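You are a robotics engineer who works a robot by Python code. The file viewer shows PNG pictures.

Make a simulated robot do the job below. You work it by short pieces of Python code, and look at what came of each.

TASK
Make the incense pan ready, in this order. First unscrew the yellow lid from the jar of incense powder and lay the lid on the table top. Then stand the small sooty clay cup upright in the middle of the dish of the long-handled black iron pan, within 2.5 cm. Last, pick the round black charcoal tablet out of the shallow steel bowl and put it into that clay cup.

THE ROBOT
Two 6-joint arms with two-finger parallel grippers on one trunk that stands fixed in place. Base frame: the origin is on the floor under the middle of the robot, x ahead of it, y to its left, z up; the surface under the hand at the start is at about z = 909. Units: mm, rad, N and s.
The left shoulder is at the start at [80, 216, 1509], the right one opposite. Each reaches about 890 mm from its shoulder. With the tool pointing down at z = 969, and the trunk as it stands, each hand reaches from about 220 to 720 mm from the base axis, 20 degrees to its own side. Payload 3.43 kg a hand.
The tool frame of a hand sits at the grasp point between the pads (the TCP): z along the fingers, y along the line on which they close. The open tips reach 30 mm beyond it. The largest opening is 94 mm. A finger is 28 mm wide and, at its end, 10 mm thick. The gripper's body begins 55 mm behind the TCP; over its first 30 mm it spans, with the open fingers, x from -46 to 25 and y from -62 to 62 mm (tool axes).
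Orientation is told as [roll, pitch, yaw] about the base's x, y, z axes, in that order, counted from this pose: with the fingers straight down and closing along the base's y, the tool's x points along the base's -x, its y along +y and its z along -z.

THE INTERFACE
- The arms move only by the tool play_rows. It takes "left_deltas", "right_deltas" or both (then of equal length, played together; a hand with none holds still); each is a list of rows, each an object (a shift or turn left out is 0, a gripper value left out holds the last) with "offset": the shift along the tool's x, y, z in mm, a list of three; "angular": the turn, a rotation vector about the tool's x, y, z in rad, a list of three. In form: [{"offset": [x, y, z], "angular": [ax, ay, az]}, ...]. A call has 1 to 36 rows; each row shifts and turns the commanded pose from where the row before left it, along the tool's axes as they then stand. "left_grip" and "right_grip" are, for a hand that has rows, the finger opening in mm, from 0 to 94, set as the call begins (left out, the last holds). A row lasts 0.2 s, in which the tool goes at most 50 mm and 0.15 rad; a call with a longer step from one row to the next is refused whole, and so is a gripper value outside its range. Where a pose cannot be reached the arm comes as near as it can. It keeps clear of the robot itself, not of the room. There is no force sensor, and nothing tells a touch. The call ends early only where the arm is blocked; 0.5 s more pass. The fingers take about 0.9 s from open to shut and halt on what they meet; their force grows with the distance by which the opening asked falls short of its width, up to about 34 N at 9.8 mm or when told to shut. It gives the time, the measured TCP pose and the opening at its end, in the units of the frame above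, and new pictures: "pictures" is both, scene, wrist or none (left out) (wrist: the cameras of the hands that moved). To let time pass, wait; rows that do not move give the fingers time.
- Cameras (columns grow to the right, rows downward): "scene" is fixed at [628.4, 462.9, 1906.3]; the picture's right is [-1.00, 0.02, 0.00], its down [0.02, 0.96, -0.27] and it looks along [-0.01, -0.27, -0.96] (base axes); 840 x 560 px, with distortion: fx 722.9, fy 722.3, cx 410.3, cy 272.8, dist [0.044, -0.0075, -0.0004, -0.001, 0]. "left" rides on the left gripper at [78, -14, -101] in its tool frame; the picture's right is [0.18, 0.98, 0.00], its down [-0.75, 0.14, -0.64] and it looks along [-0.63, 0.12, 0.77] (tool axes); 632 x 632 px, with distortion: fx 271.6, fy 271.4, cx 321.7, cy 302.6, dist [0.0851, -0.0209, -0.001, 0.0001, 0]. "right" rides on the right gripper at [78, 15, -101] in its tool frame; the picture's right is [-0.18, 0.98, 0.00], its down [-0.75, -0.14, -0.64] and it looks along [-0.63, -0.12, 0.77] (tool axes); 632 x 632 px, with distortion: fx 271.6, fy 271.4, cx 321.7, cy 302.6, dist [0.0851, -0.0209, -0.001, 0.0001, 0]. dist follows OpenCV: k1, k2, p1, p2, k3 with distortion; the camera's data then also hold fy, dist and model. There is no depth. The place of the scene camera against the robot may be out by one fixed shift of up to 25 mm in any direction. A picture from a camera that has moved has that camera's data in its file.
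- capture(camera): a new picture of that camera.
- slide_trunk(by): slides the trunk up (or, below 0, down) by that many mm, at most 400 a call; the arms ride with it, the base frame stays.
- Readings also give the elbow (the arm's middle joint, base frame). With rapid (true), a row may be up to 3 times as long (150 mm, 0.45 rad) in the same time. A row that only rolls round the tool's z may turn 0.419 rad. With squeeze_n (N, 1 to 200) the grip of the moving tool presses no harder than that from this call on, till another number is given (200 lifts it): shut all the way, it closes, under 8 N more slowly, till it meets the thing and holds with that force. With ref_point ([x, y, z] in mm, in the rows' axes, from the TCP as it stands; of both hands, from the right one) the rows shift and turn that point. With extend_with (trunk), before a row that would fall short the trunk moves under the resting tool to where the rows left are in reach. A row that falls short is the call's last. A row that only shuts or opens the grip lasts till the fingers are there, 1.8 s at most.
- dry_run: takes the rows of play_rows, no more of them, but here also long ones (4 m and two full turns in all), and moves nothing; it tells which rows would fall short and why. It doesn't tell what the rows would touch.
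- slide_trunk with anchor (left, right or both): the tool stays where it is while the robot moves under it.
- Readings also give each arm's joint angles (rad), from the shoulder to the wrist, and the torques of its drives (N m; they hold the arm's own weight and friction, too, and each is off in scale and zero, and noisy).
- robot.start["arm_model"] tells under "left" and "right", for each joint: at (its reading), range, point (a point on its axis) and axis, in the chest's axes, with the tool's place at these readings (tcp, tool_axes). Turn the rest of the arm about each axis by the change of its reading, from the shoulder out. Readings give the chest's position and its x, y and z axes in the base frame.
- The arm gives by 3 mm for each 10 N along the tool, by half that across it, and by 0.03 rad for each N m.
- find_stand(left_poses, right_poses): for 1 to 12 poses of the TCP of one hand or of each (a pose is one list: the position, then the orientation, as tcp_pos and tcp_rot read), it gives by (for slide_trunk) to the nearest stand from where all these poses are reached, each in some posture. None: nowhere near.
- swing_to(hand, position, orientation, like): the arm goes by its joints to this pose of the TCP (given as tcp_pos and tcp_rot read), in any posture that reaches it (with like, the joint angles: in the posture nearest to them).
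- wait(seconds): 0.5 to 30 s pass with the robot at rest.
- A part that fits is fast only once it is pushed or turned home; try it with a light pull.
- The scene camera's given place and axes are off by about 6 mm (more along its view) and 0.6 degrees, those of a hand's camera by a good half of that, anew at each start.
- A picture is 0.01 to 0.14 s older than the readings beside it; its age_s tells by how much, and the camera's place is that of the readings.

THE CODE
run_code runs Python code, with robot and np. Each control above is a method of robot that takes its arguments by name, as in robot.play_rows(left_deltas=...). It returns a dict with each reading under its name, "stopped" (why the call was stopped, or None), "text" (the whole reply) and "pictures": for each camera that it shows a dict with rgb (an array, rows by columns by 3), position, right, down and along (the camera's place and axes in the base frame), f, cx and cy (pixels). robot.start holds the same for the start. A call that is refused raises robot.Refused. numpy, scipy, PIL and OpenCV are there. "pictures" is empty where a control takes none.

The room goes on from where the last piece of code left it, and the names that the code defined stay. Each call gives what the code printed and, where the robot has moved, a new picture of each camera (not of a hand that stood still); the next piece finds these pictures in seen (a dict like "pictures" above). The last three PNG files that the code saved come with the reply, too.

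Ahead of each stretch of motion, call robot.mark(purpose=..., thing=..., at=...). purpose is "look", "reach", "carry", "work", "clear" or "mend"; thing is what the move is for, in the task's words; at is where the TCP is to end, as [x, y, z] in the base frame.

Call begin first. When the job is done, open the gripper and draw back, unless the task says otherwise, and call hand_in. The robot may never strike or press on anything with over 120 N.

Request:
begin()

```text
The code runs in /workdir/runs/start0.
t: 0.0
left_tcp_pos: [683.2, 215.5, 1170.9]
left_tcp_rot: [0.0, 0.001, 0.0]
left_opening: 94.0
left_joint angles: [0.0, 0.834, 0.0, 1.115, 0.0, -1.95, 0.0]
left_joint torques: [-0.88, 22.82, -0.08, 6.04, 0.17, 0.01, -0.11]
left_elbow: [372.4, 216.7, 1291.2]
right_tcp_pos: [632.5, -83.1, 1148.1]
right_tcp_rot: [0.0, 0.0, -0.001]
right_opening: 94.0
right_joint angles: [-0.234, 0.703, 0.0, 1.29, 0.0, -1.993, 0.234]
right_joint torques: [-0.79, 16.12, 0.9, 6.64, 0.12, -0.08, -0.1]
right_elbow: [339.1, -153.1, 1257.6]
trunk travel left (down, up): [-840.0, 0.0]
chest position: [0.2, -0.0, 1509.1]
chest axes: [[1.0, -0.0002, -0.0003], [0.0002, 1.0, 0.0], [0.0003, 0.0, 1.0]]
at 0 s; pictures: scene, right, left
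```

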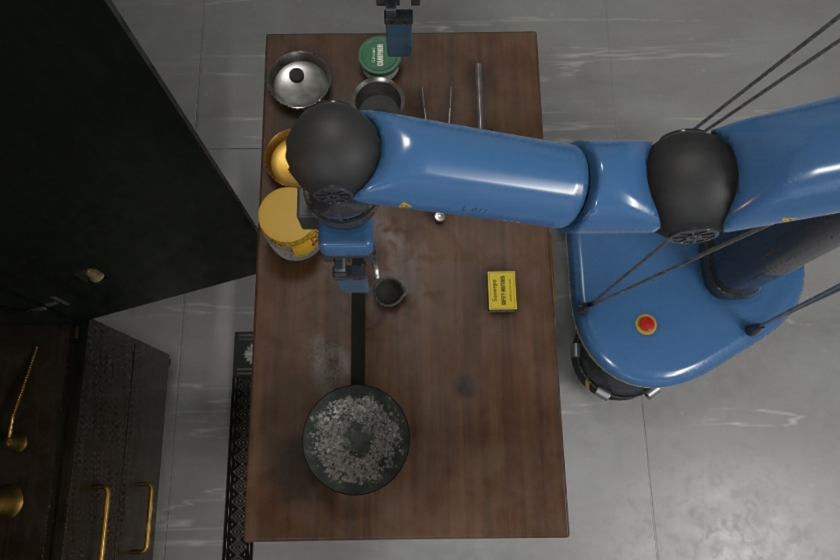

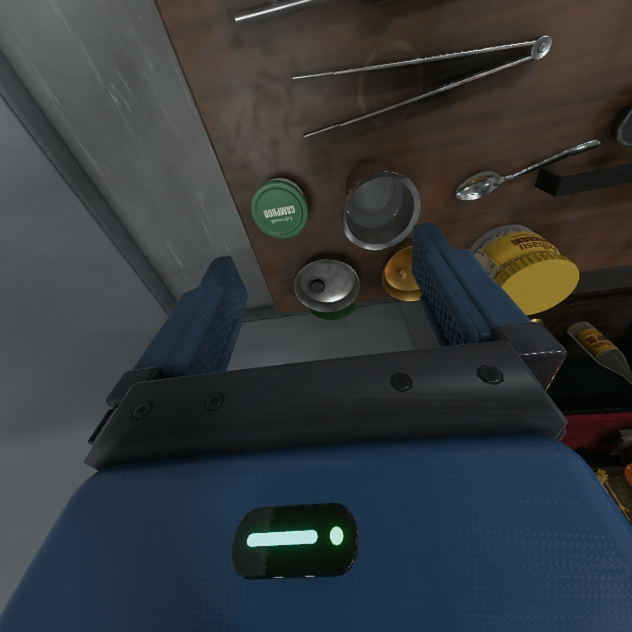

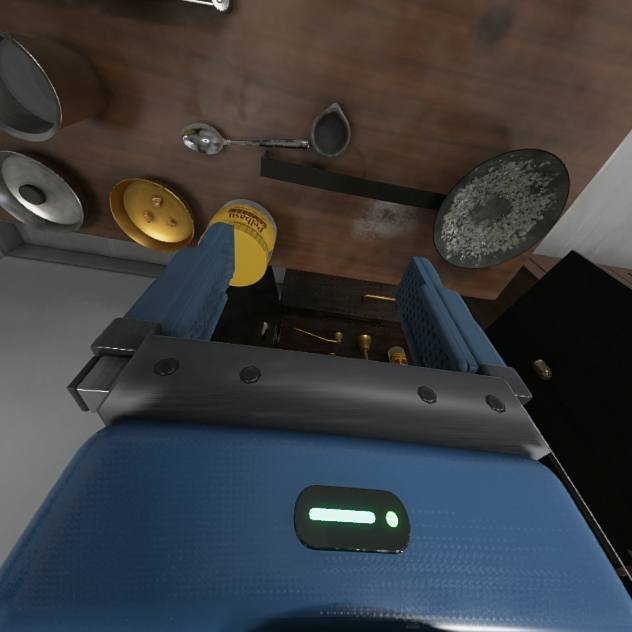

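```python
import cv2, json
from PIL import Image
S=robot.start
print(S.keys())
for k,p in S['pictures'].items():
    print(k,{a:(b if a!='rgb' else b.shape) for a,b in p.items()})
print(S['arm_model'])
def crop(img,box,s,name):
    x0,y0,x1,y1=box
    im=cv2.resize(img[y0:y1,x0:x1],None,fx=s,fy=s,interpolation=cv2.INTER_CUBIC)
    Image.fromarray(im).save(name)
P0=S['pictures']
crop(P0['scene']['rgb'],(240,20,540,330),4,'a.png')
crop(P0['right']['rgb'],(230,130,632,350),3,'b.png')
crop(P0['left']['rgb'],(0,80,400,330),3,'c.png')
```

```text
dict_keys(['stopped', 'text', 't', 'left_tcp_pos', 'left_tcp_rot', 'left_opening', 'left_joint angles', 'left_joint torques', 'left_elbow', 'right_tcp_pos', 'right_tcp_rot', 'right_opening', 'right_joint angles', 'right_joint torques', 'right_elbow', 'trunk travel left (down, up)', 'chest position', 'chest axes', 'pictures', 'arm_model'])
scene {'position': array([ 628.4,  462.9, 1906.3]), 'right': array([-0.9998,  0.0202,  0.    ]), 'down': array([ 0.0195,  0.964 , -0.2652]), 'along': array([-0.0054, -0.2651, -0.9642]), 'f': 722.9, 'cx': 410.3, 'cy': 272.8, 'fy': 722.3, 'dist': array([ 0.044 , -0.0075, -0.0004, -0.001 ,  0.    ]), 'model': 'radial', 'age_s': 0.04, 'rgb': (560, 840, 3)}
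right {'position': array([ 555.4,  -69.9, 1248.3]), 'right': array([0.1858, 0.9826, 0.0016]), 'down': array([ 0.7537, -0.1435,  0.6413]), 'along': array([ 0.6304, -0.118 , -0.7672]), 'f': 271.6, 'cx': 321.7, 'cy': 302.6, 'fy': 271.4, 'dist': array([ 0.0851, -0.0209, -0.001 ,  0.0001,  0.    ]), 'model': 'radial', 'age_s': 0.024, 'rgb': (632, 632, 3)}
left {'position': array([ 604. ,  201.7, 1270.3]), 'right': array([-1.845e-01,  9.829e-01,  3.000e-04]), 'down': array([0.754 , 0.1413, 0.6415]), 'along': array([ 0.6304,  0.1186, -0.7672]), 'f': 271.6, 'cx': 321.7, 'cy': 302.6, 'fy': 271.4, 'dist': array([ 0.0851, -0.0209, -0.001 ,  0.0001,  0.    ]), 'model': 'radial', 'age_s': 0.028, 'rgb': (632, 632, 3)}
{'left': {'at': [0.00017, 0.83444, 0.0, 1.11561, 0.00035, -1.95023, 0.00052], 'range': [[-1.8675, 1.8675], [-1.15192, 2.16421], [0.0, 0.0], [0.03491, 2.56563], [-2.86234, 2.86234], [-2.00713, 2.00713], [-3.00197, 3.00197]], 'point': [[79.5, 215.6, 102.1], [79.5, 215.6, 0.2], [160.1, 215.6, -72.8], [373.0, 215.6, -215.6], [481.1, 215.6, -212.4], [681.6, 215.6, -132.3], [681.6, 215.6, -202.3]], 'axis': [[-0.0003, 0.0, 1.0], [0.0001, -1.0, 0.0], [0.0, 0.0, 0.0], [0.0001, -1.0, 0.0], [-0.9288, -0.0001, -0.3706], [0.0, -1.0, 0.0002], [-0.0003, 0.0002, 1.0]], 'slides': [False, False, False, False, False, False, False], 'tcp': [681.7, 215.6, -337.3], 'tool_axes': [[-1.0, -0.0004, -0.0003], [-0.0004, 1.0, -0.0002], [0.0003, -0.0002, -1.0]]}, 'right': {'at': [-0.23387, 0.70407, 0.0, 1.28997, 0.00017, -1.99404, 0.2344], 'range': [[-1.8675, 1.8675], [-1.15192, 2.16421], [0.0, 0.0], [0.03491, 2.56563], [-2.86234, 2.86234], [-2.00713, 2.00713], [-3.00197, 3.00197]], 'point': [[79.5, -215.7, 102.1], [79.5, -215.7, 0.2], [148.0, -199.4, -82.6], [335.3, -154.8, -252.0], [440.2, -129.8,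 -243.9], [631.7, -84.2, -155.2], [631.7, -84.2, -225.2]], 'axis': [[0.0003, 0.0, -1.0], [0.2317, -0.9728, 0.0], [0.0, 0.0, 0.0], [0.2317, -0.9728, 0.0], [0.8868, 0.2112, 0.4111], [0.2318, -0.9728, -0.0001], [0.0003, 0.0002, -1.0]], 'slides': [False, False, False, False, False, False, False], 'tcp': [631.8, -84.1, -360.2], 'tool_axes': [[-1.0, 0.0005, -0.0003], [0.0005, 1.0, 0.0002], [0.0003, 0.0002, -1.0]]}}
at 0 s; pictures: a.png, b.png, c.png
```

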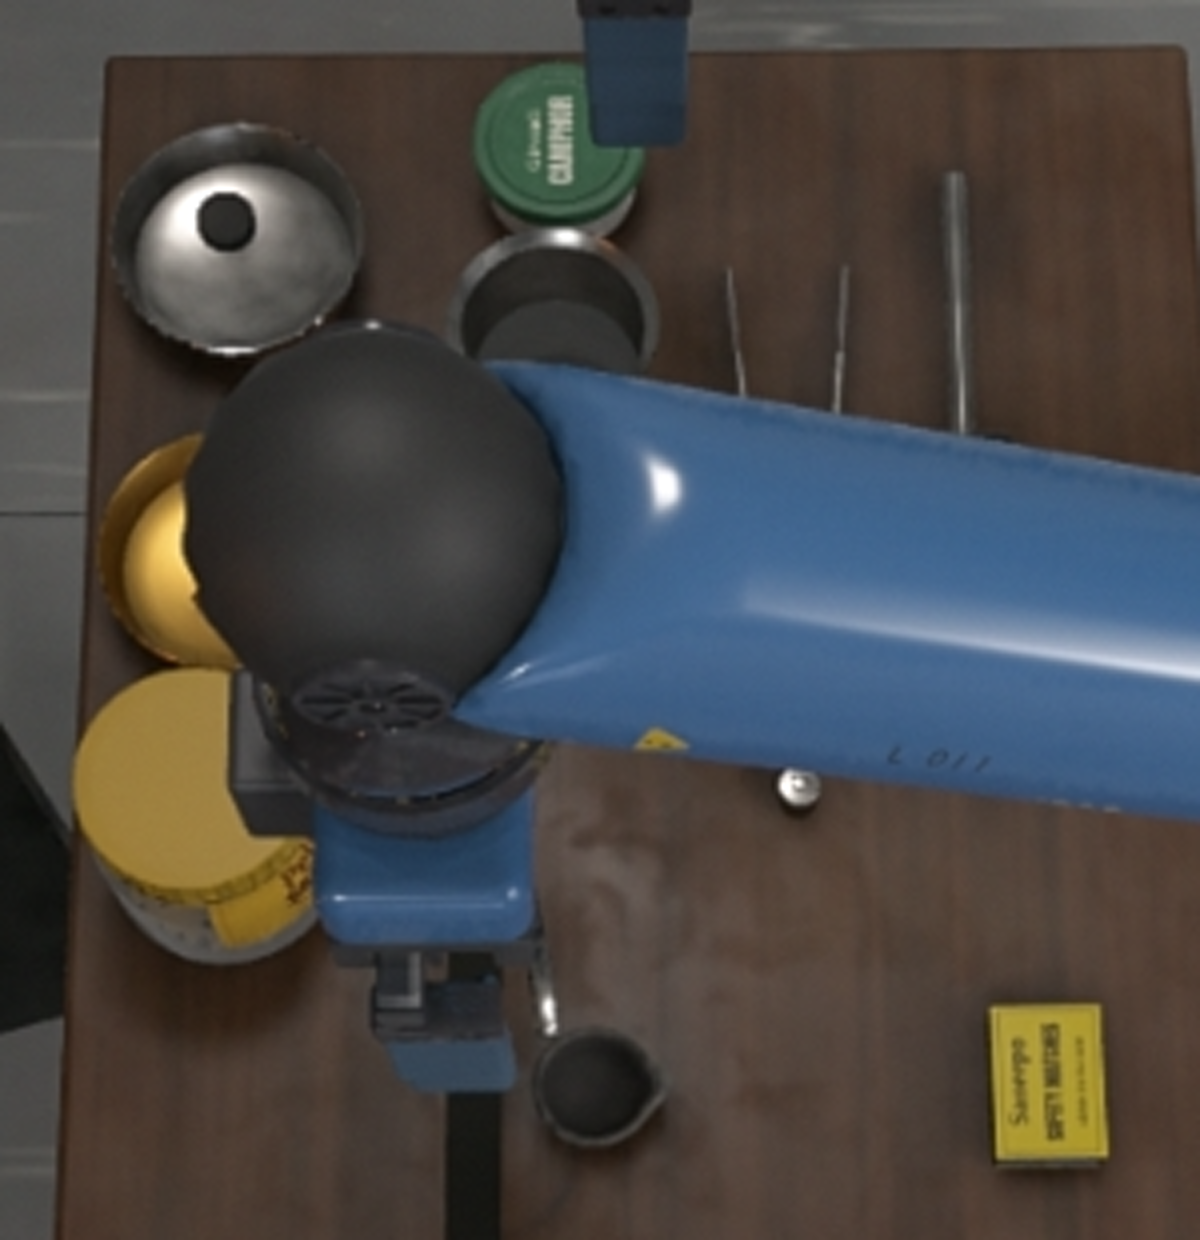

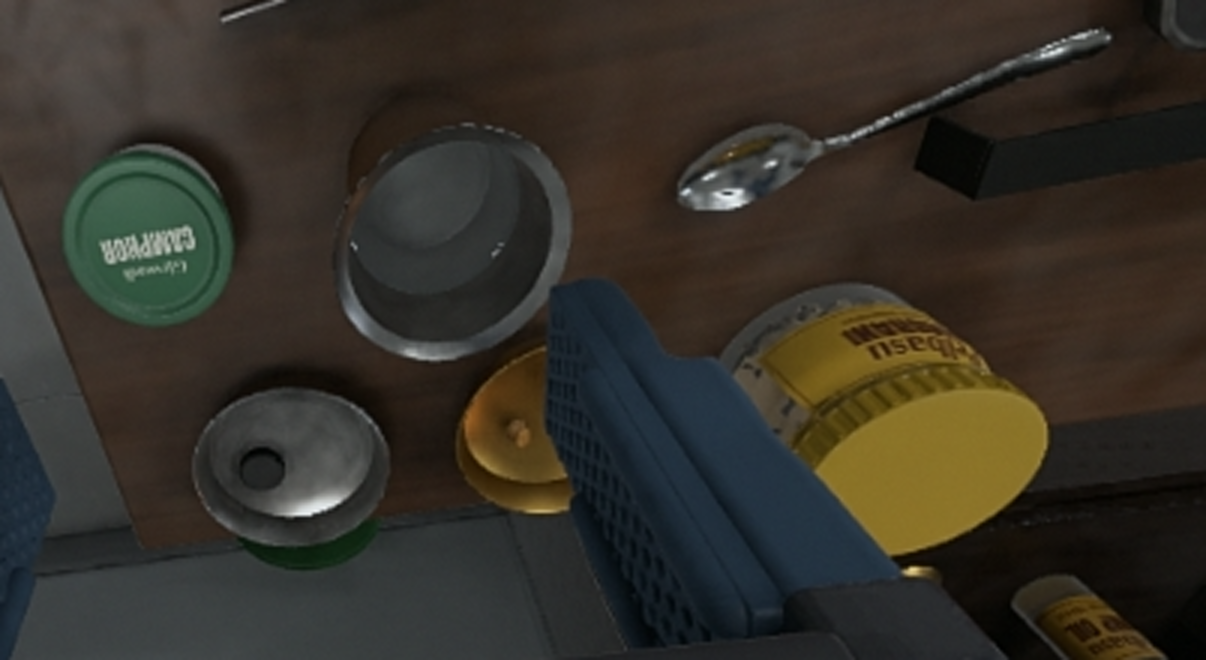

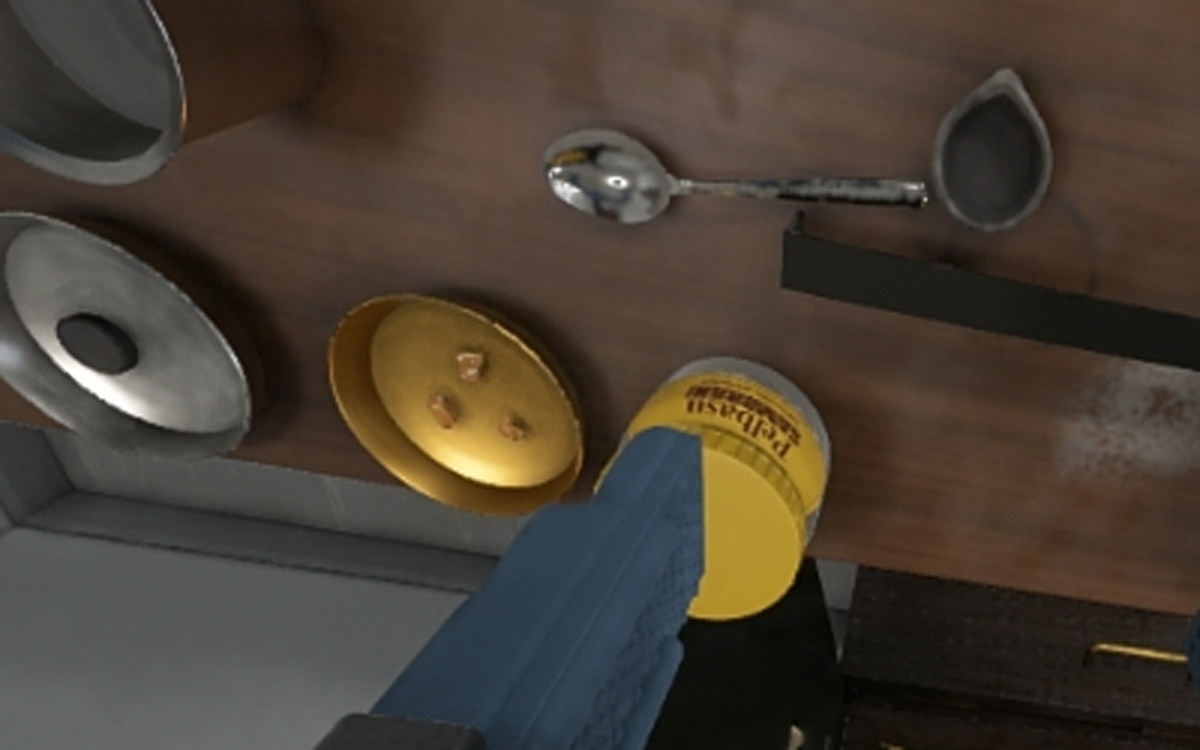

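```python
from scipy.spatial.transform import Rotation as Rot
from scipy.optimize import least_squares
def K(p): return np.array([[p['f'],0,p['cx']],[0,p.get('fy',p['f']),p['cy']],[0,0,1.]])
def Rc(p): return np.array([p['right'],p['down'],p['along']],float)
def ray(p,uv):
    n=cv2.undistortPointsIter(np.array([[uv]],float),K(p),np.array(p['dist'],float),None,None,(cv2.TERM_CRITERIA_COUNT|cv2.TERM_CRITERIA_EPS,100,1e-10))[0,0]
    d=Rc(p).T@np.array([n[0],n[1],1]); return np.array(p['position'],float),d/np.linalg.norm(d)
def onz(p,uv,z):
    o,d=ray(p,uv); return o+d*(z-o[2])/d[2]
def proj(p,X):
    X=np.atleast_2d(np.array(X,float)); c=(X-p['position'])@Rc(p).T
    uv,_=cv2.projectPoints(c.reshape(-1,1,3),np.zeros(3),np.zeros(3),K(p),np.array(p['dist'],float)); return uv.reshape(-1,2)
def tri(obs):
    A=np.zeros((3,3));b=np.zeros(3);rs=[ray(p,uv) for p,uv in obs]
    for o,d in rs:
        M=np.eye(3)-np.outer(d,d);A+=M;b+=M@o
    X=np.linalg.solve(A,b)
    return X.round(1),[round(float(np.linalg.norm(np.cross(X-o,d))),1) for o,d in rs]
sc,rr,ll=P0['scene'],P0['right'],P0['left']
a=lambda x,y:(240+(x+.5)/4-.5,20+(y+.5)/4-.5)
b=lambda x,y:(230+(x+.5)/3-.5,130+(y+.5)/3-.5)
c=lambda x,y:(0+(x+.5)/3-.5,80+(y+.5)/3-.5)
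print('tablet',tri([(sc,a(226,220)),(rr,b(262,468)),(ll,c(95,346))]),tri([(rr,b(262,468)),(ll,c(95,346))]))
print('spoon end',tri([(sc,a(548,1032)),(rr,b(1110,37)),(ll,c(927,194))]),tri([(rr,b(1110,37)),(ll,c(927,194))]))
print('spoon tip',tri([(rr,b(678,193)),(ll,c(544,165))]))
print('tong hinge',tri([(sc,a(799,788)),(rr,(541,47))]))
print('camphor',tri([(sc,a(560,140)),(rr,b(147,240))]))
print('handle',tri([(rr,b(975,198)),(ll,c(783,287))]),tri([(rr,b(995,141)),(ll,c(784,232))]))
print('lid',tri([(sc,a(192,780)),(rr,b(925,472))]))
print('cup',tri([(sc,a(594,1088)),(ll,c(992,165))]),tri([(sc,a(668,1090)),(ll,c(1007,70))]))
print('pan',tri([(sc,(356.5,440)),(ll,(502,208))]))
for uv in [(266,34),(537,32),(568,536),(245,541)]: print(onz(sc,uv,909))
print(onz(rr,b(143,548),909), onz(ll,(497,299),909))
```

```text
tablet (array([ 791.3, -121.7,  919.5]), [3.2, 0.6, 2.8]) (array([ 793.7, -121.7,  915.9]), [0.5, 0.5])
spoon end (array([671.1, 197.7, 915.6]), [1.1, 1.4, 1.9]) (array([671.8, 199.1, 913.2]), [1.3, 1.3])
spoon tip (array([690.9,  62.5, 919.6]), [2.6, 2.6])
tong hinge (array([581. , 110.5, 926.8]), [1.5, 1.5])
camphor (array([ 661.3, -138.3,  948.9]), [0.7, 0.7])
handle (array([705. , 151.6, 945. ]), [1.4, 1.4]) (array([686.7, 151.5, 944.7]), [1.0, 1.0])
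lid (array([784.3, 129.9, 998.1]), [0.5, 0.5])
cup (array([654.6, 220.7, 929.3]), [0.3, 0.3]) (array([628.8, 220.5, 923.2]), [0.2, 0.2])
pan (array([691.5, 423.4, 957.6]), [4.8, 4.8])
[ 840.15820367 -202.86107576  909.        ]
[ 416.4979513  -198.31180602  909.        ]
[426.02782728 545.89006771 909.        ]
[842.87918092 543.15594927 909.        ]
[ 841.20091716 -199.00887395  909.        ] [839.61109685 543.18333363 909.        ]
at 0 s; pictures: none, as the robot has not moved
```

```python
def cropg(img,box,s,name,gam=0.7,pts=None,grid=10):
    x0,y0,x1,y1=box
    im=cv2.resize(img[y0:y1,x0:x1],None,fx=s,fy=s,interpolation=cv2.INTER_CUBIC)
    im=(255*(im/255.)**gam).astype(np.uint8).copy()
    if grid:
        for x in range((x0//grid+1)*grid,x1,grid):
            X=int((x-x0+.5)*s); cv2.line(im,(X,0),(X,8),(255,255,255),1); cv2.putText(im,str(x),(X-12,20),0,0.38,(255,255,255),1)
        for y in range((y0//grid+1)*grid,y1,grid):
            Y=int((y-y0+.5)*s); cv2.line(im,(0,Y),(8,Y),(255,255,255),1); cv2.putText(im,str(y),(10,Y+4),0,0.38,(255,255,255),1)
    if pts is not None:
        cols=[(255,0,0),(0,255,0),(0,200,255),(255,0,255),(255,255,0),(255,255,255)]
        for i,P in enumerate(pts):
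            for u,v in P:
                if abs(u)<5000 and abs(v)<5000: cv2.circle(im,(int((u-x0+.5)*s),int((v-y0+.5)*s)),1,cols[i%6],-1)
    if name: Image.fromarray(im).save(name)
    return im
cropg(sc['rgb'],(245,170,425,320),7,'a.png')
cropg(rr['rgb'],(455,205,595,330),8,'b.png')
cropg(ll['rgb'],(180,90,370,300),6,'c.png')
```

```text
at 0 s; pictures: a.png, b.png, c.png
```

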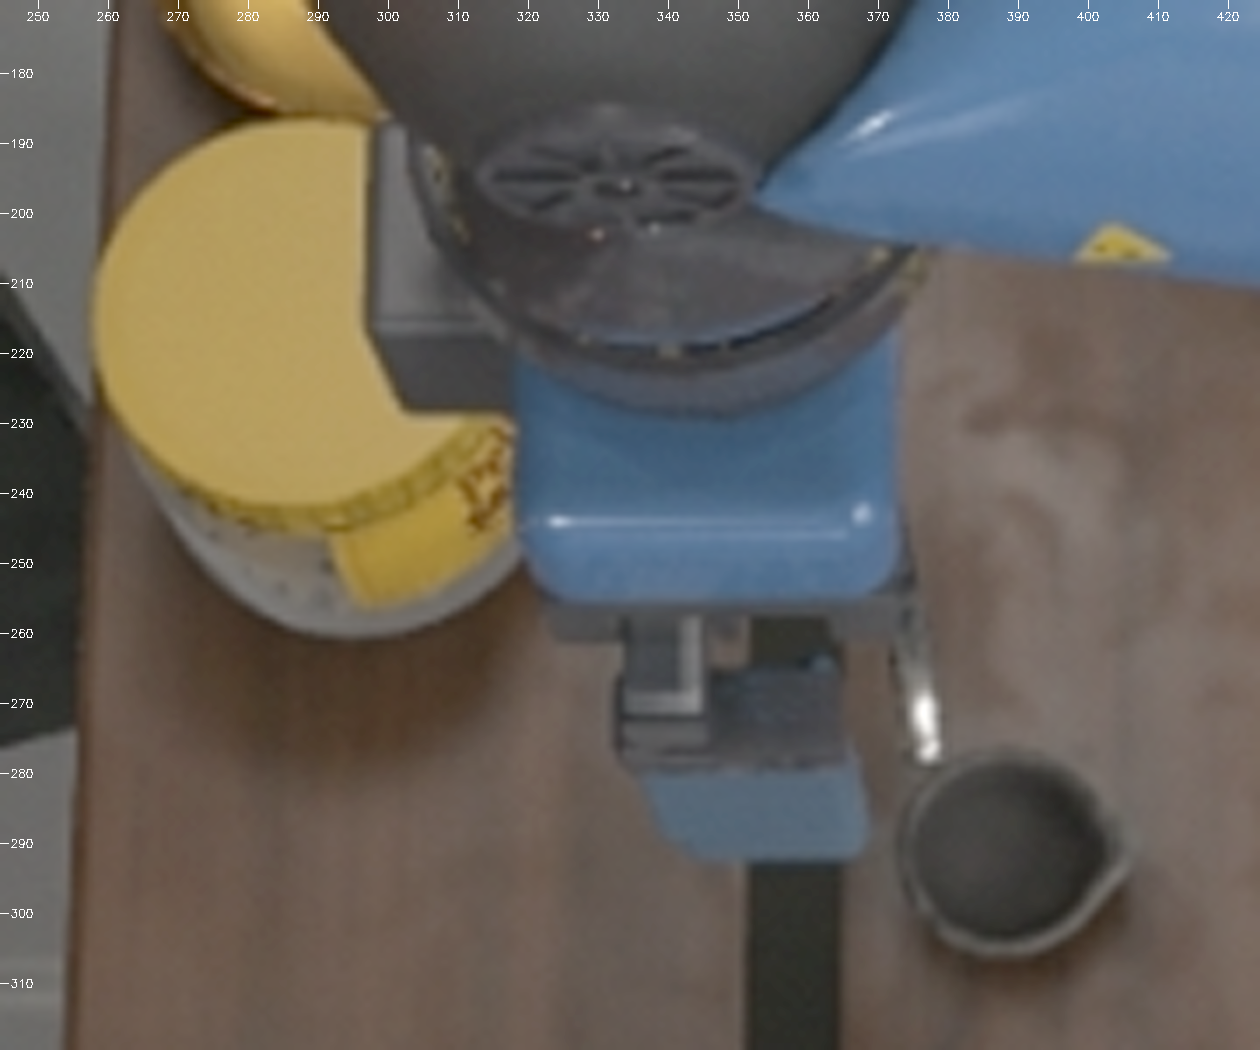

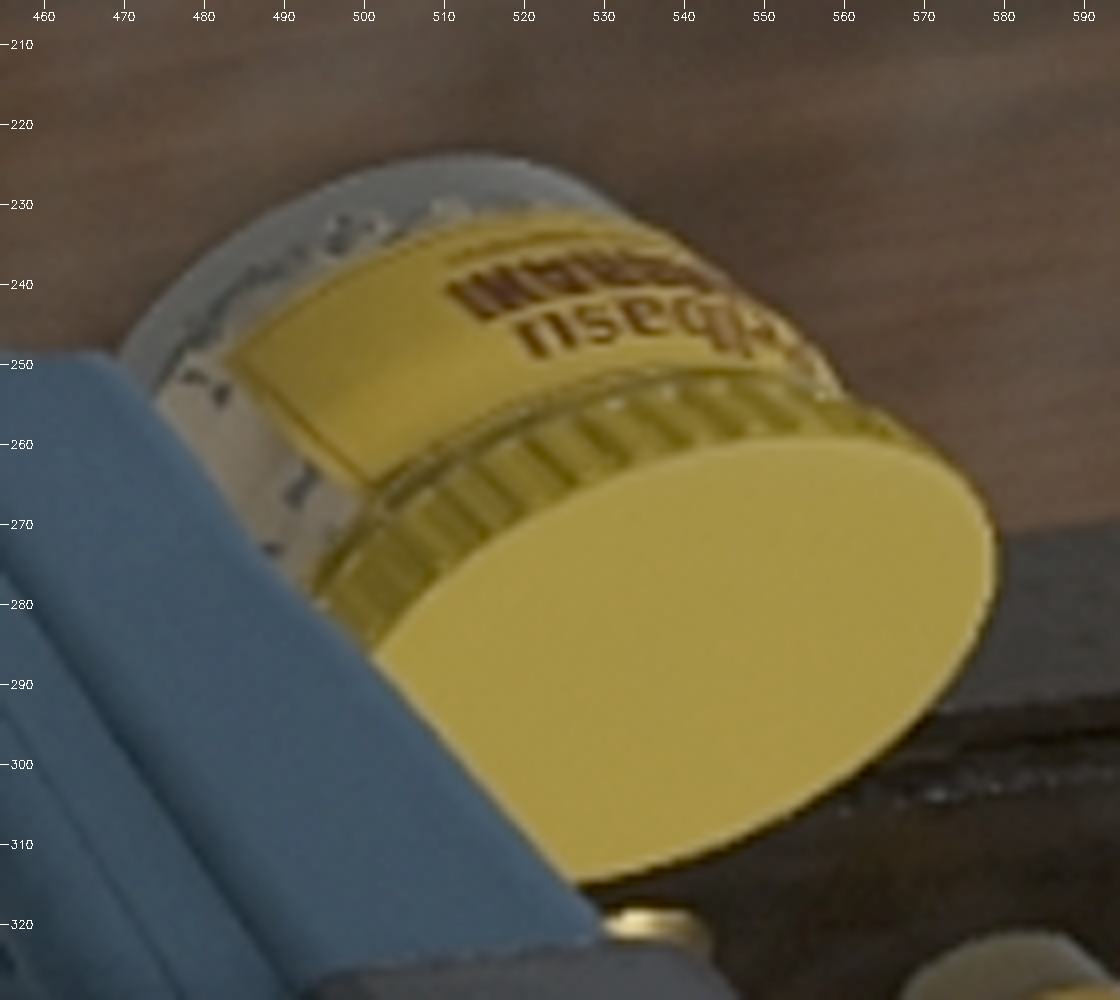

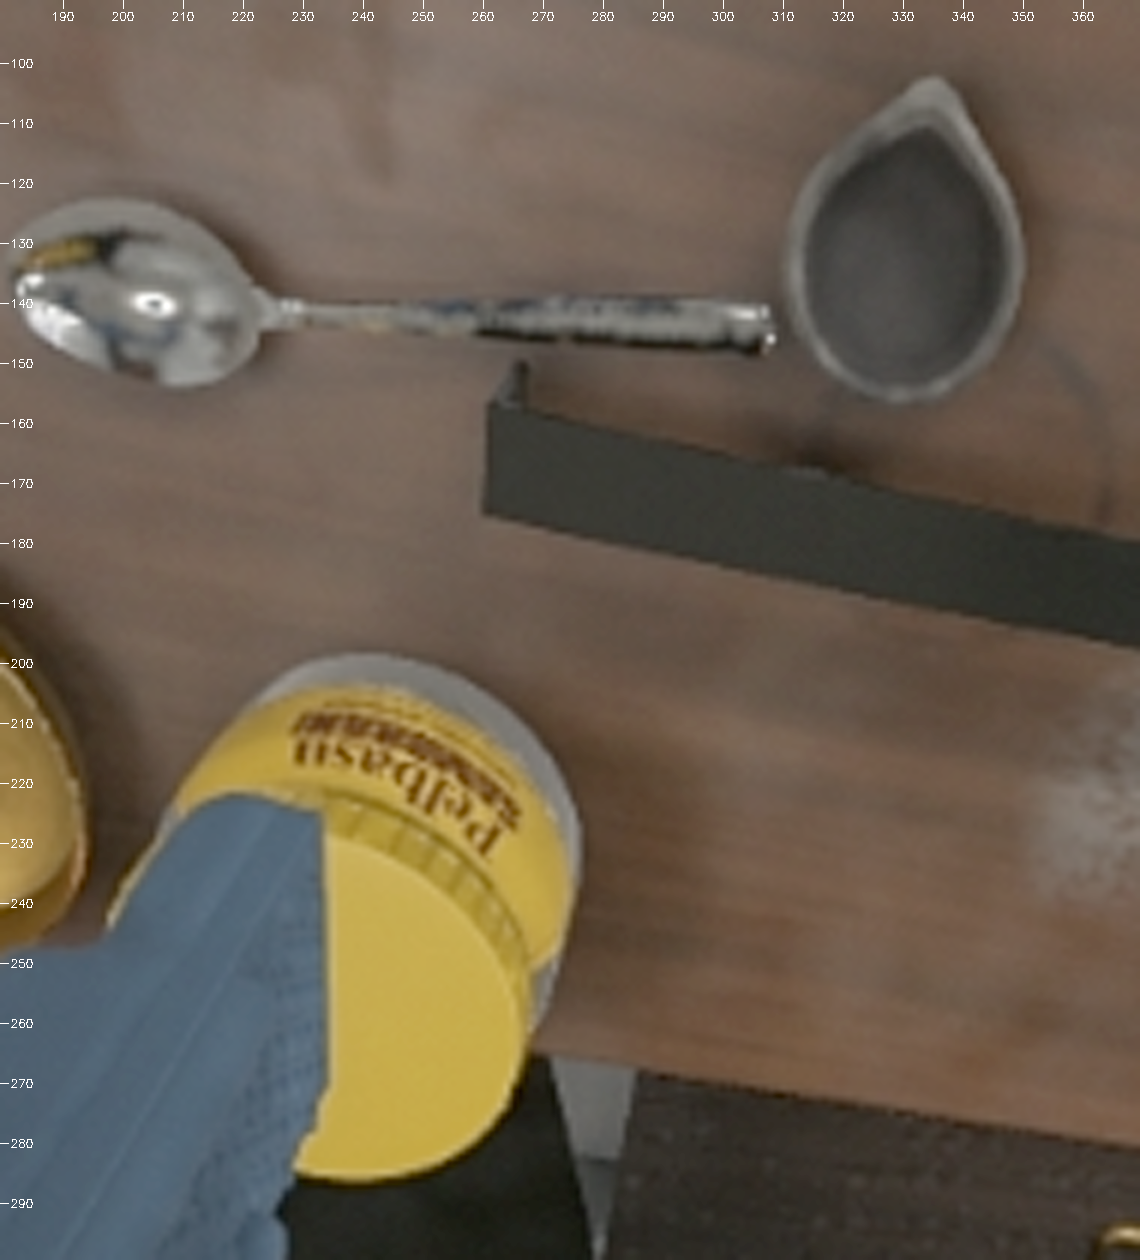

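```python
def un(box,s): return lambda x,y:(box[0]+(x+.5)/s-.5,box[1]+(y+.5)/s-.5)
def fitc(obs,x0,fixz=None):
    def res(v):
        z=v[2] if fixz is None else fixz
        out=[]
        for p,pts in obs:
            for uv in pts:
                X=onz(p,uv,z); out.append(np.hypot(X[0]-v[0],X[1]-v[1])-v[3])
        return np.array(out)
    r=least_squares(res,x0); v=r.x.copy()
    if fixz is not None: v[2]=fixz
    return v.round(1),round(float(np.sqrt(np.mean(r.fun**2))),2)
def circ(v,n=80):
    t=np.linspace(0,2*np.pi,n); return np.c_[v[0]+v[3]*np.cos(t),v[1]+v[3]*np.sin(t),np.full(n,v[2])]
A=un((245,170),7);B=un((455,205),8);C=un((180,90),6)
lid_s=[A(*q) for q in [(93,320),(110,240),(160,165),(240,122),(310,114),(110,405),(160,465),(230,500),(300,506),(380,482),(450,432)]]
lid_r=[B(*q) for q in [(380,650),(450,570),(550,500),(680,450),(800,436),(900,450),(970,495),(996,560),(975,640),(910,725),(800,810),(680,865),(590,882)]]
lid_l=[C(*q) for q in [(335,838),(400,860),(470,910),(515,975),(525,1040),(500,1115),(440,1165),(360,1181),(305,1175)]]
print('lid all',fitc([(sc,lid_s),(rr,lid_r),(ll,lid_l)],[784,130,998,38]))
print('lid rl',fitc([(rr,lid_r),(ll,lid_l)],[784,130,998,38]))
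for n,o in [('s',(sc,lid_s)),('r',(rr,lid_r)),('l',(ll,lid_l))]: print(n,fitc([o],[784,130,998,38],998))
ft_s=[A(*q) for q in [(200,560),(260,615),(350,638),(440,620),(510,570)]]
ft_r=[B(*q) for q in [(125,345),(200,265),(300,195),(400,160),(470,153),(540,165)]]
ft_l=[C(*q) for q in [(265,690),(320,660),(380,653),(450,672),(520,720),(565,780),(583,850)]]
for z in (909,913): print('foot',fitc([(sc,ft_s),(rr,ft_r),(ll,ft_l)],[784,130,998,38],z))
lb_r=[B(*q) for q in [(315,590),(380,505),(480,435),(600,385),(720,368),(820,385)]]
lb_l=[C(*q) for q in [(330,788),(400,810),(470,860),(520,930)]]
lb_s=[A(*q) for q in [(200,505),(260,528),(330,532),(400,510),(450,478)]]
for z in (978,982,986): print('lidbottom',fitc([(sc,lb_s),(rr,lb_r),(ll,lb_l)],[784,130,998,38],z))
cup_s=[A(*q) for q in [(897,850),(915,790),(960,755),(1010,747),(1060,762),(915,915),(960,948),(1010,956),(1060,940)]]
cup_l=[C(*q) for q in [(785,270),(797,205),(795,335),(835,388),(900,405),(960,388),(1005,335),(1024,260),(1015,205)]]
print('cup',fitc([(sc,cup_s),(ll,cup_l)],[654,220,930,22]))
cropg(sc['rgb'],(290,370,430,510),8,'a.png')
cropg(ll['rgb'],(420,135,585,285),7,'b.png')
i1=cropg(sc['rgb'],(260,40,340,120),8,None)
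i2=cropg(rr['rgb'],(285,245,365,325),8,None)
i3=cropg(ll['rgb'],(0,145,90,235),7,None)
im=np.zeros((1280,1280,3),np.uint8);im[:640,:640]=i1;im[:640,640:]=i2;im[640:1270,:630]=i3
Image.fromarray(im).save('c.png')
```

```text
lid all (array([785.3, 129.1, 998.5,  39.3]), 1.83)
lid rl (array([786.3, 131. , 996.8,  38.9]), 1.99)
s (array([785.7, 128. , 998. ,  39.4]), 0.51)
r (array([787.8, 128.6, 998. ,  39.3]), 0.62)
l (array([783. , 132.5, 998. ,  38.3]), 0.46)
foot (array([786.3, 131.1, 909. ,  37.9]), 1.67)
foot (array([785.7, 130.7, 913. ,  39. ]), 1.28)
lidbottom (array([784.7, 131. , 978. ,  36.5]), 1.42)
lidbottom (array([784.3, 129.7, 982. ,  38.7]), 1.46)
lidbottom (array([783.9, 128.5, 986. ,  41. ]), 1.6)
cup (array([654.7, 220.3, 929.8,  21.3]), 0.34)
at 0 s; pictures: a.png, b.png, c.png
```

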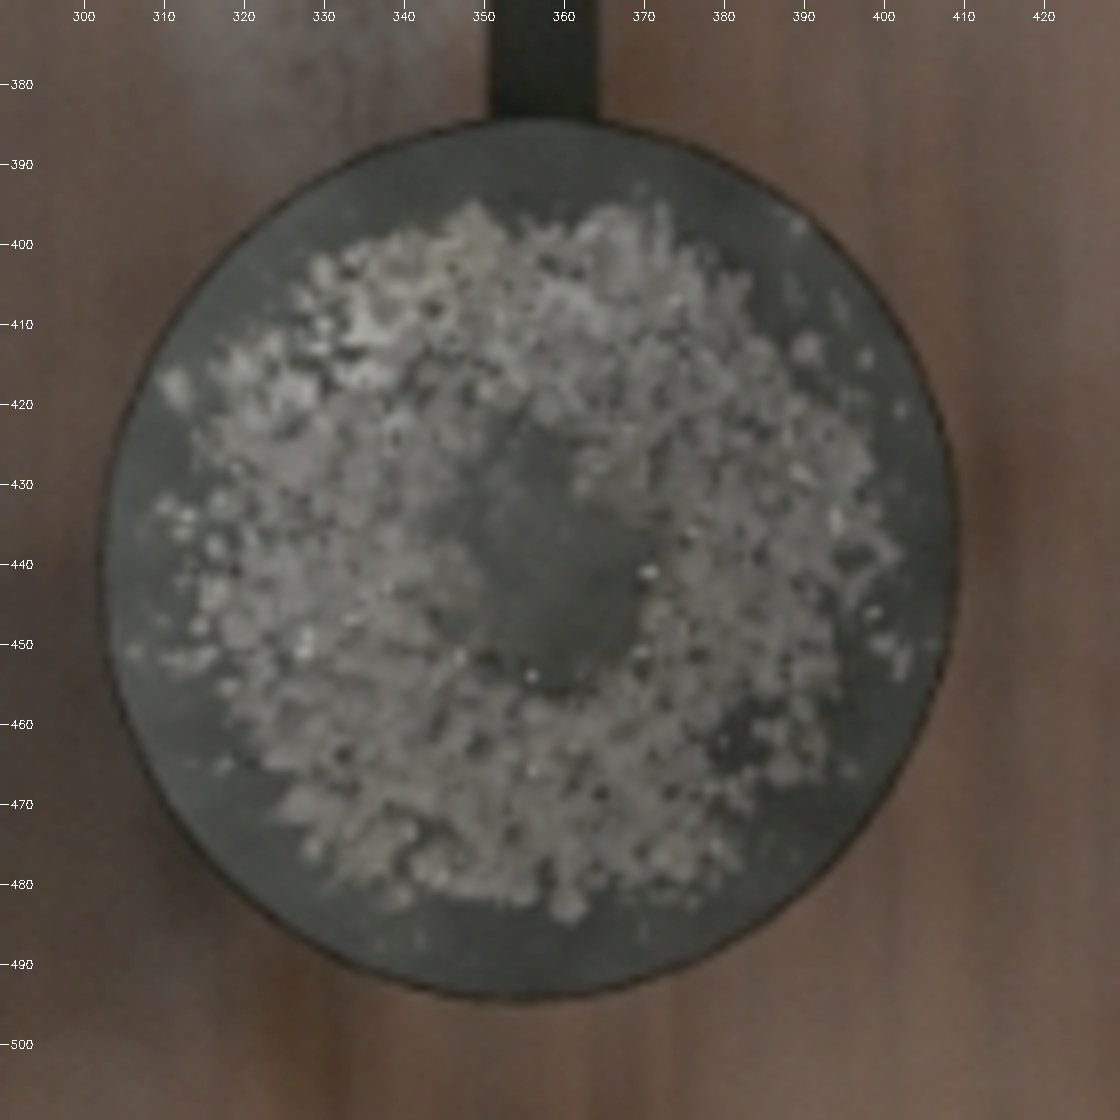

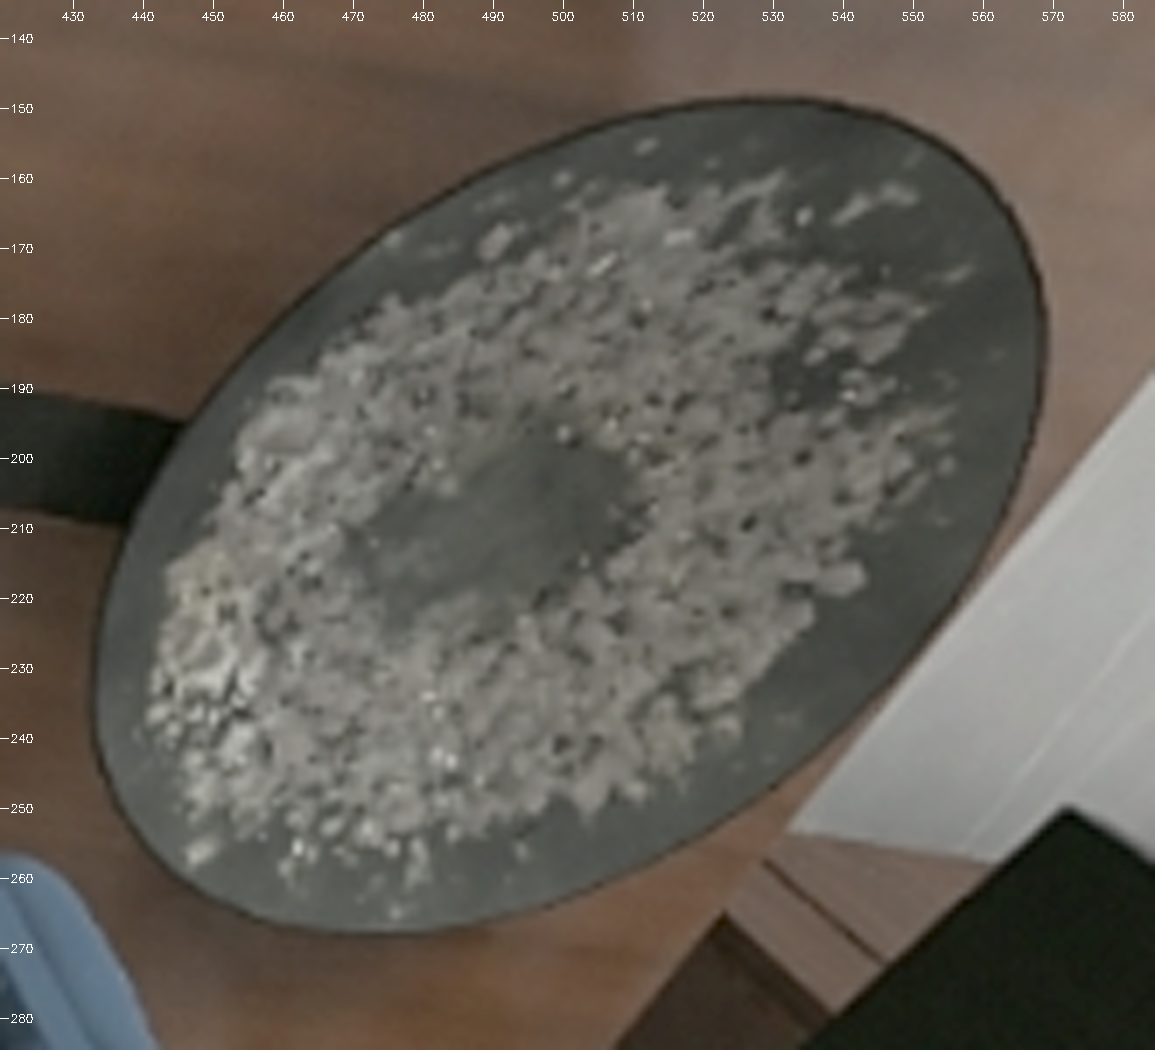

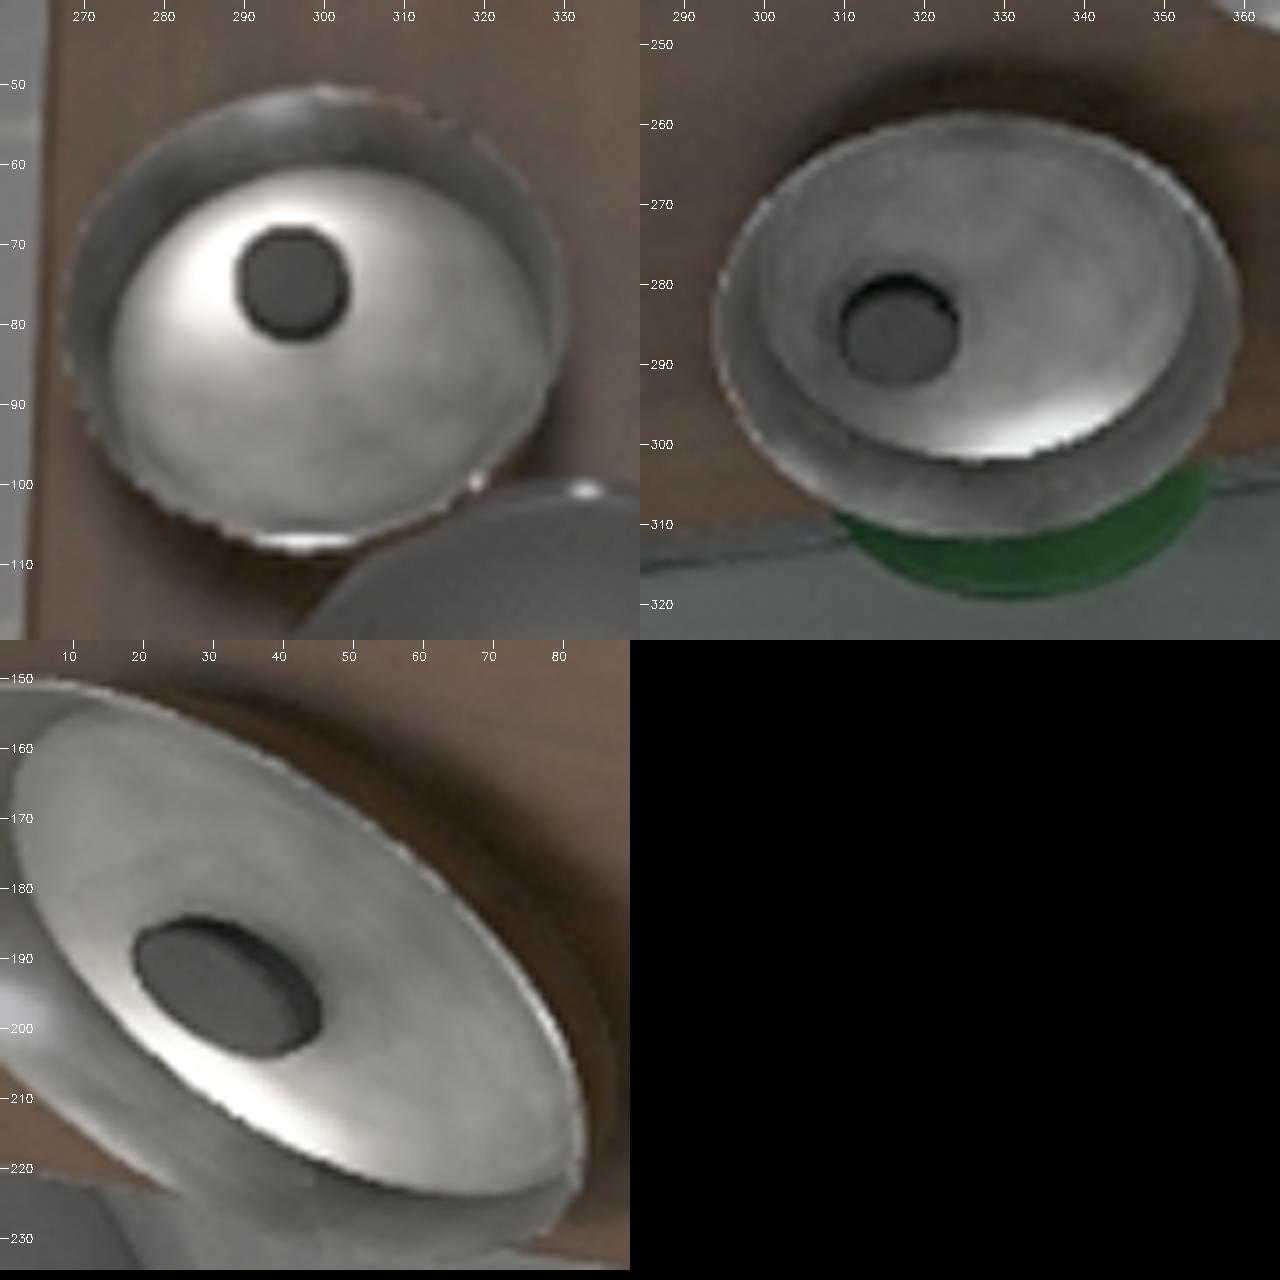

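```python
A=un((290,370),8);B=un((420,135),7)
pan_s=[A(*q) for q in [(100,570),(140,385),(240,240),(380,145),(680,140),(820,235),(920,375),(960,550),(925,730),(830,875),(690,970),(520,1002),(350,965),(210,870),(125,725)]]
pan_l=[B(*q) for q in [(90,690),(130,520),(190,420),(330,275),(500,165),(650,110),(780,96),(920,130),(1010,210),(1046,330),(1020,480),(930,640),(780,790),(600,890),(390,935),(220,900),(120,805)]]
print('pan',fitc([(sc,pan_s),(ll,pan_l)],[690,423,955,70]))
print('panfloor',tri([(sc,A(532,675)),(ll,B(584,561))]),tri([(sc,A(650,572)),(ll,B(565,432))]),tri([(sc,A(568,905)),(ll,B(845,577))]),tri([(sc,A(174,385)),(ll,B(200,853))]))
A=un((260,40),8);B=lambda x,y:un((285,245),8)(x-640,y);C=lambda x,y:un((0,145),7)(x,y-640)
bw_s=[A(*q) for q in [(62,330),(90,215),(180,125),(325,85),(450,120),(535,200),(570,305),(545,410),(470,495),(300,550),(180,520),(95,440)]]
bw_r=[B(*q) for q in [(712,330),(750,215),(850,140),(985,110),(1120,145),(1210,225),(1242,315),(1205,425),(1110,505),(980,538),(850,515),(750,435)]]
bw_l=[C(*q) for q in [(50,680),(200,725),(350,805),(480,915),(565,1040),(585,1140),(550,1225),(150,1175),(30,1085)]]
print('bowl',fitc([(sc,bw_s),(rr,bw_r),(ll,bw_l)],[790,-110,935,48]))
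bf_s=[A(*q) for q in [(110,365),(140,270),(220,195),(335,165),(440,195),(515,270)]]
bf_r=[B(*q) for q in [(762,280),(790,375),(870,438),(980,462),(1090,435),(1170,365),(1198,275)]]
bf_l=[C(*q) for q in [(12,810),(55,925),(160,1045),(300,1145),(470,1195),(560,1175),(45,725)]]
print('bowl floor',fitc([(sc,bf_s),(rr,bf_r),(ll,bf_l)],[790,-110,915,40]))
tb_r=[B(*q) for q in [(840,335),(860,300),(900,287),(940,300),(959,335),(940,372),(900,387),(858,372)]]
tb_l=[C(*q) for q in [(132,965),(150,935),(200,935),(260,970),(298,1020),(285,1054),(240,1054),(170,1020)]]
tb_s=[A(*q) for q in [(235,275),(255,235),(292,224),(330,237),(350,275),(330,315),(292,328),(252,315)]]
print('tab',fitc([(sc,tb_s),(rr,tb_r),(ll,tb_l)],[790,-120,920,12]),fitc([(rr,tb_r),(ll,tb_l)],[790,-120,920,12]))
# tumbler, brass bowl
tm_r=[b(*q) for q in [(335,265),(365,180),(430,130),(490,125),(550,160),(572,220),(550,290),(490,345),(425,361),(360,330)]]
tm_s=[a(*q) for q in [(448,320),(480,262),(555,228),(625,255),(660,320)]]
tm_l=[c(*q) for q in [(150,5),(180,70),(185,125),(160,172),(110,185),(50,172)]]
print('tumbler',fitc([(sc,tm_s),(rr,tm_r),(ll,tm_l)],[660,-40,990,38]))
br_l=[c(*q) for q in [(328,360),(350,310),(410,293),(490,315),(555,370),(583,440),(565,495),(510,515),(430,495),(355,430)]]
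br_s=[a(*q) for q in [(100,555),(125,480),(195,433),(125,630),(190,665)]]
br_r=[b(*q) for q in [(456,440),(480,380),(540,347),(480,495),(545,513)]]
print('brass',fitc([(sc,br_s),(rr,br_r),(ll,br_l)],[790,20,935,45]))
print(tri([(sc,(352,384)),(ll,un((420,135),7)(130,523))]),tri([(sc,(364.5,384)),(ll,un((420,135),7)(183,422))]))
print(onz(rr,b(917,165),909),onz(rr,b(935,118),909))
print('match',onz(sc,(488,271),924),onz(sc,(517,309),924))
```

```text
pan (array([696.7, 420.8, 962.5,  68. ]), 0.52)
panfloor (array([697.4, 439.1, 945.2]), [0.2, 0.2]) (array([678.5, 423.4, 944.7]), [0.1, 0.1]) (array([690.8, 474.5, 954.9]), [0.4, 0.4]) (array([753.1, 393.6, 961.6]), [0.7, 0.7])
bowl (array([ 784.7, -106.3,  933.6,   47.7]), 2.22)
bowl floor (array([ 785.8, -105.7,  913.6,   42.7]), 2.72)
tab (array([ 791.9, -122.1,  920.1,   11.4]), 2.23) (array([ 794.3, -121.7,  917.2,   11.3]), 0.89)
tumbler (array([665.3, -34.5, 994.7,  37.6]), 1.76)
brass (array([785.3,  19.9, 932.9,  47.3]), 2.24)
(array([699.9, 352.3, 962.6]), [2.0, 2.0]) (array([683.7, 352.6, 963.4]), [1.9, 1.9])
[706.36642046 152.63627866 909.        ] [689.87895404 153.61527953 909.        ]
match [513.31144281 192.40787949 924.        ] [475.74107131 248.01395399 924.        ]
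at 0 s; pictures: none, as the robot has not moved
```

```python
for nm,p,bw,bf,tb in [('s',sc,bw_s,bf_s,tb_s),('r',rr,bw_r,bf_r,tb_r),('l',ll,bw_l,bf_l,tb_l)]:
    print(nm,fitc([(p,bw)],[785,-106,934,48],934),fitc([(p,bf)],[785,-106,934,48],913),fitc([(p,tb)],[793,-122,934,11],919))
cropg(ll['rgb'],(50,210,280,440),5,'a.png',gam=0.55)
cropg(ll['rgb'],(370,240,570,480),5,'b.png',gam=0.55)
cropg(sc['rgb'],(275,90,435,300),6,'c.png',gam=0.55)
```

```text
s (array([ 783.7, -109.1,  934. ,   47.8]), 0.42) (array([ 785.1, -112.9,  913. ,   40.4]), 0.24) (array([ 790.5, -126.4,  919. ,   11. ]), 0.17)
r (array([ 786.6, -106.1,  934. ,   47.3]), 0.27) (array([ 791.4, -106. ,  913. ,   41. ]), 0.16) (array([ 794.1, -121.7,  919. ,   11.4]), 0.21)
l (array([ 784. , -101.9,  934. ,   46.6]), 0.46) (array([ 785.3, -104.2,  913. ,   41.3]), 0.46) (array([ 792.2, -119.7,  919. ,   10.9]), 0.33)
at 0 s; pictures: a.png, b.png, c.png
```

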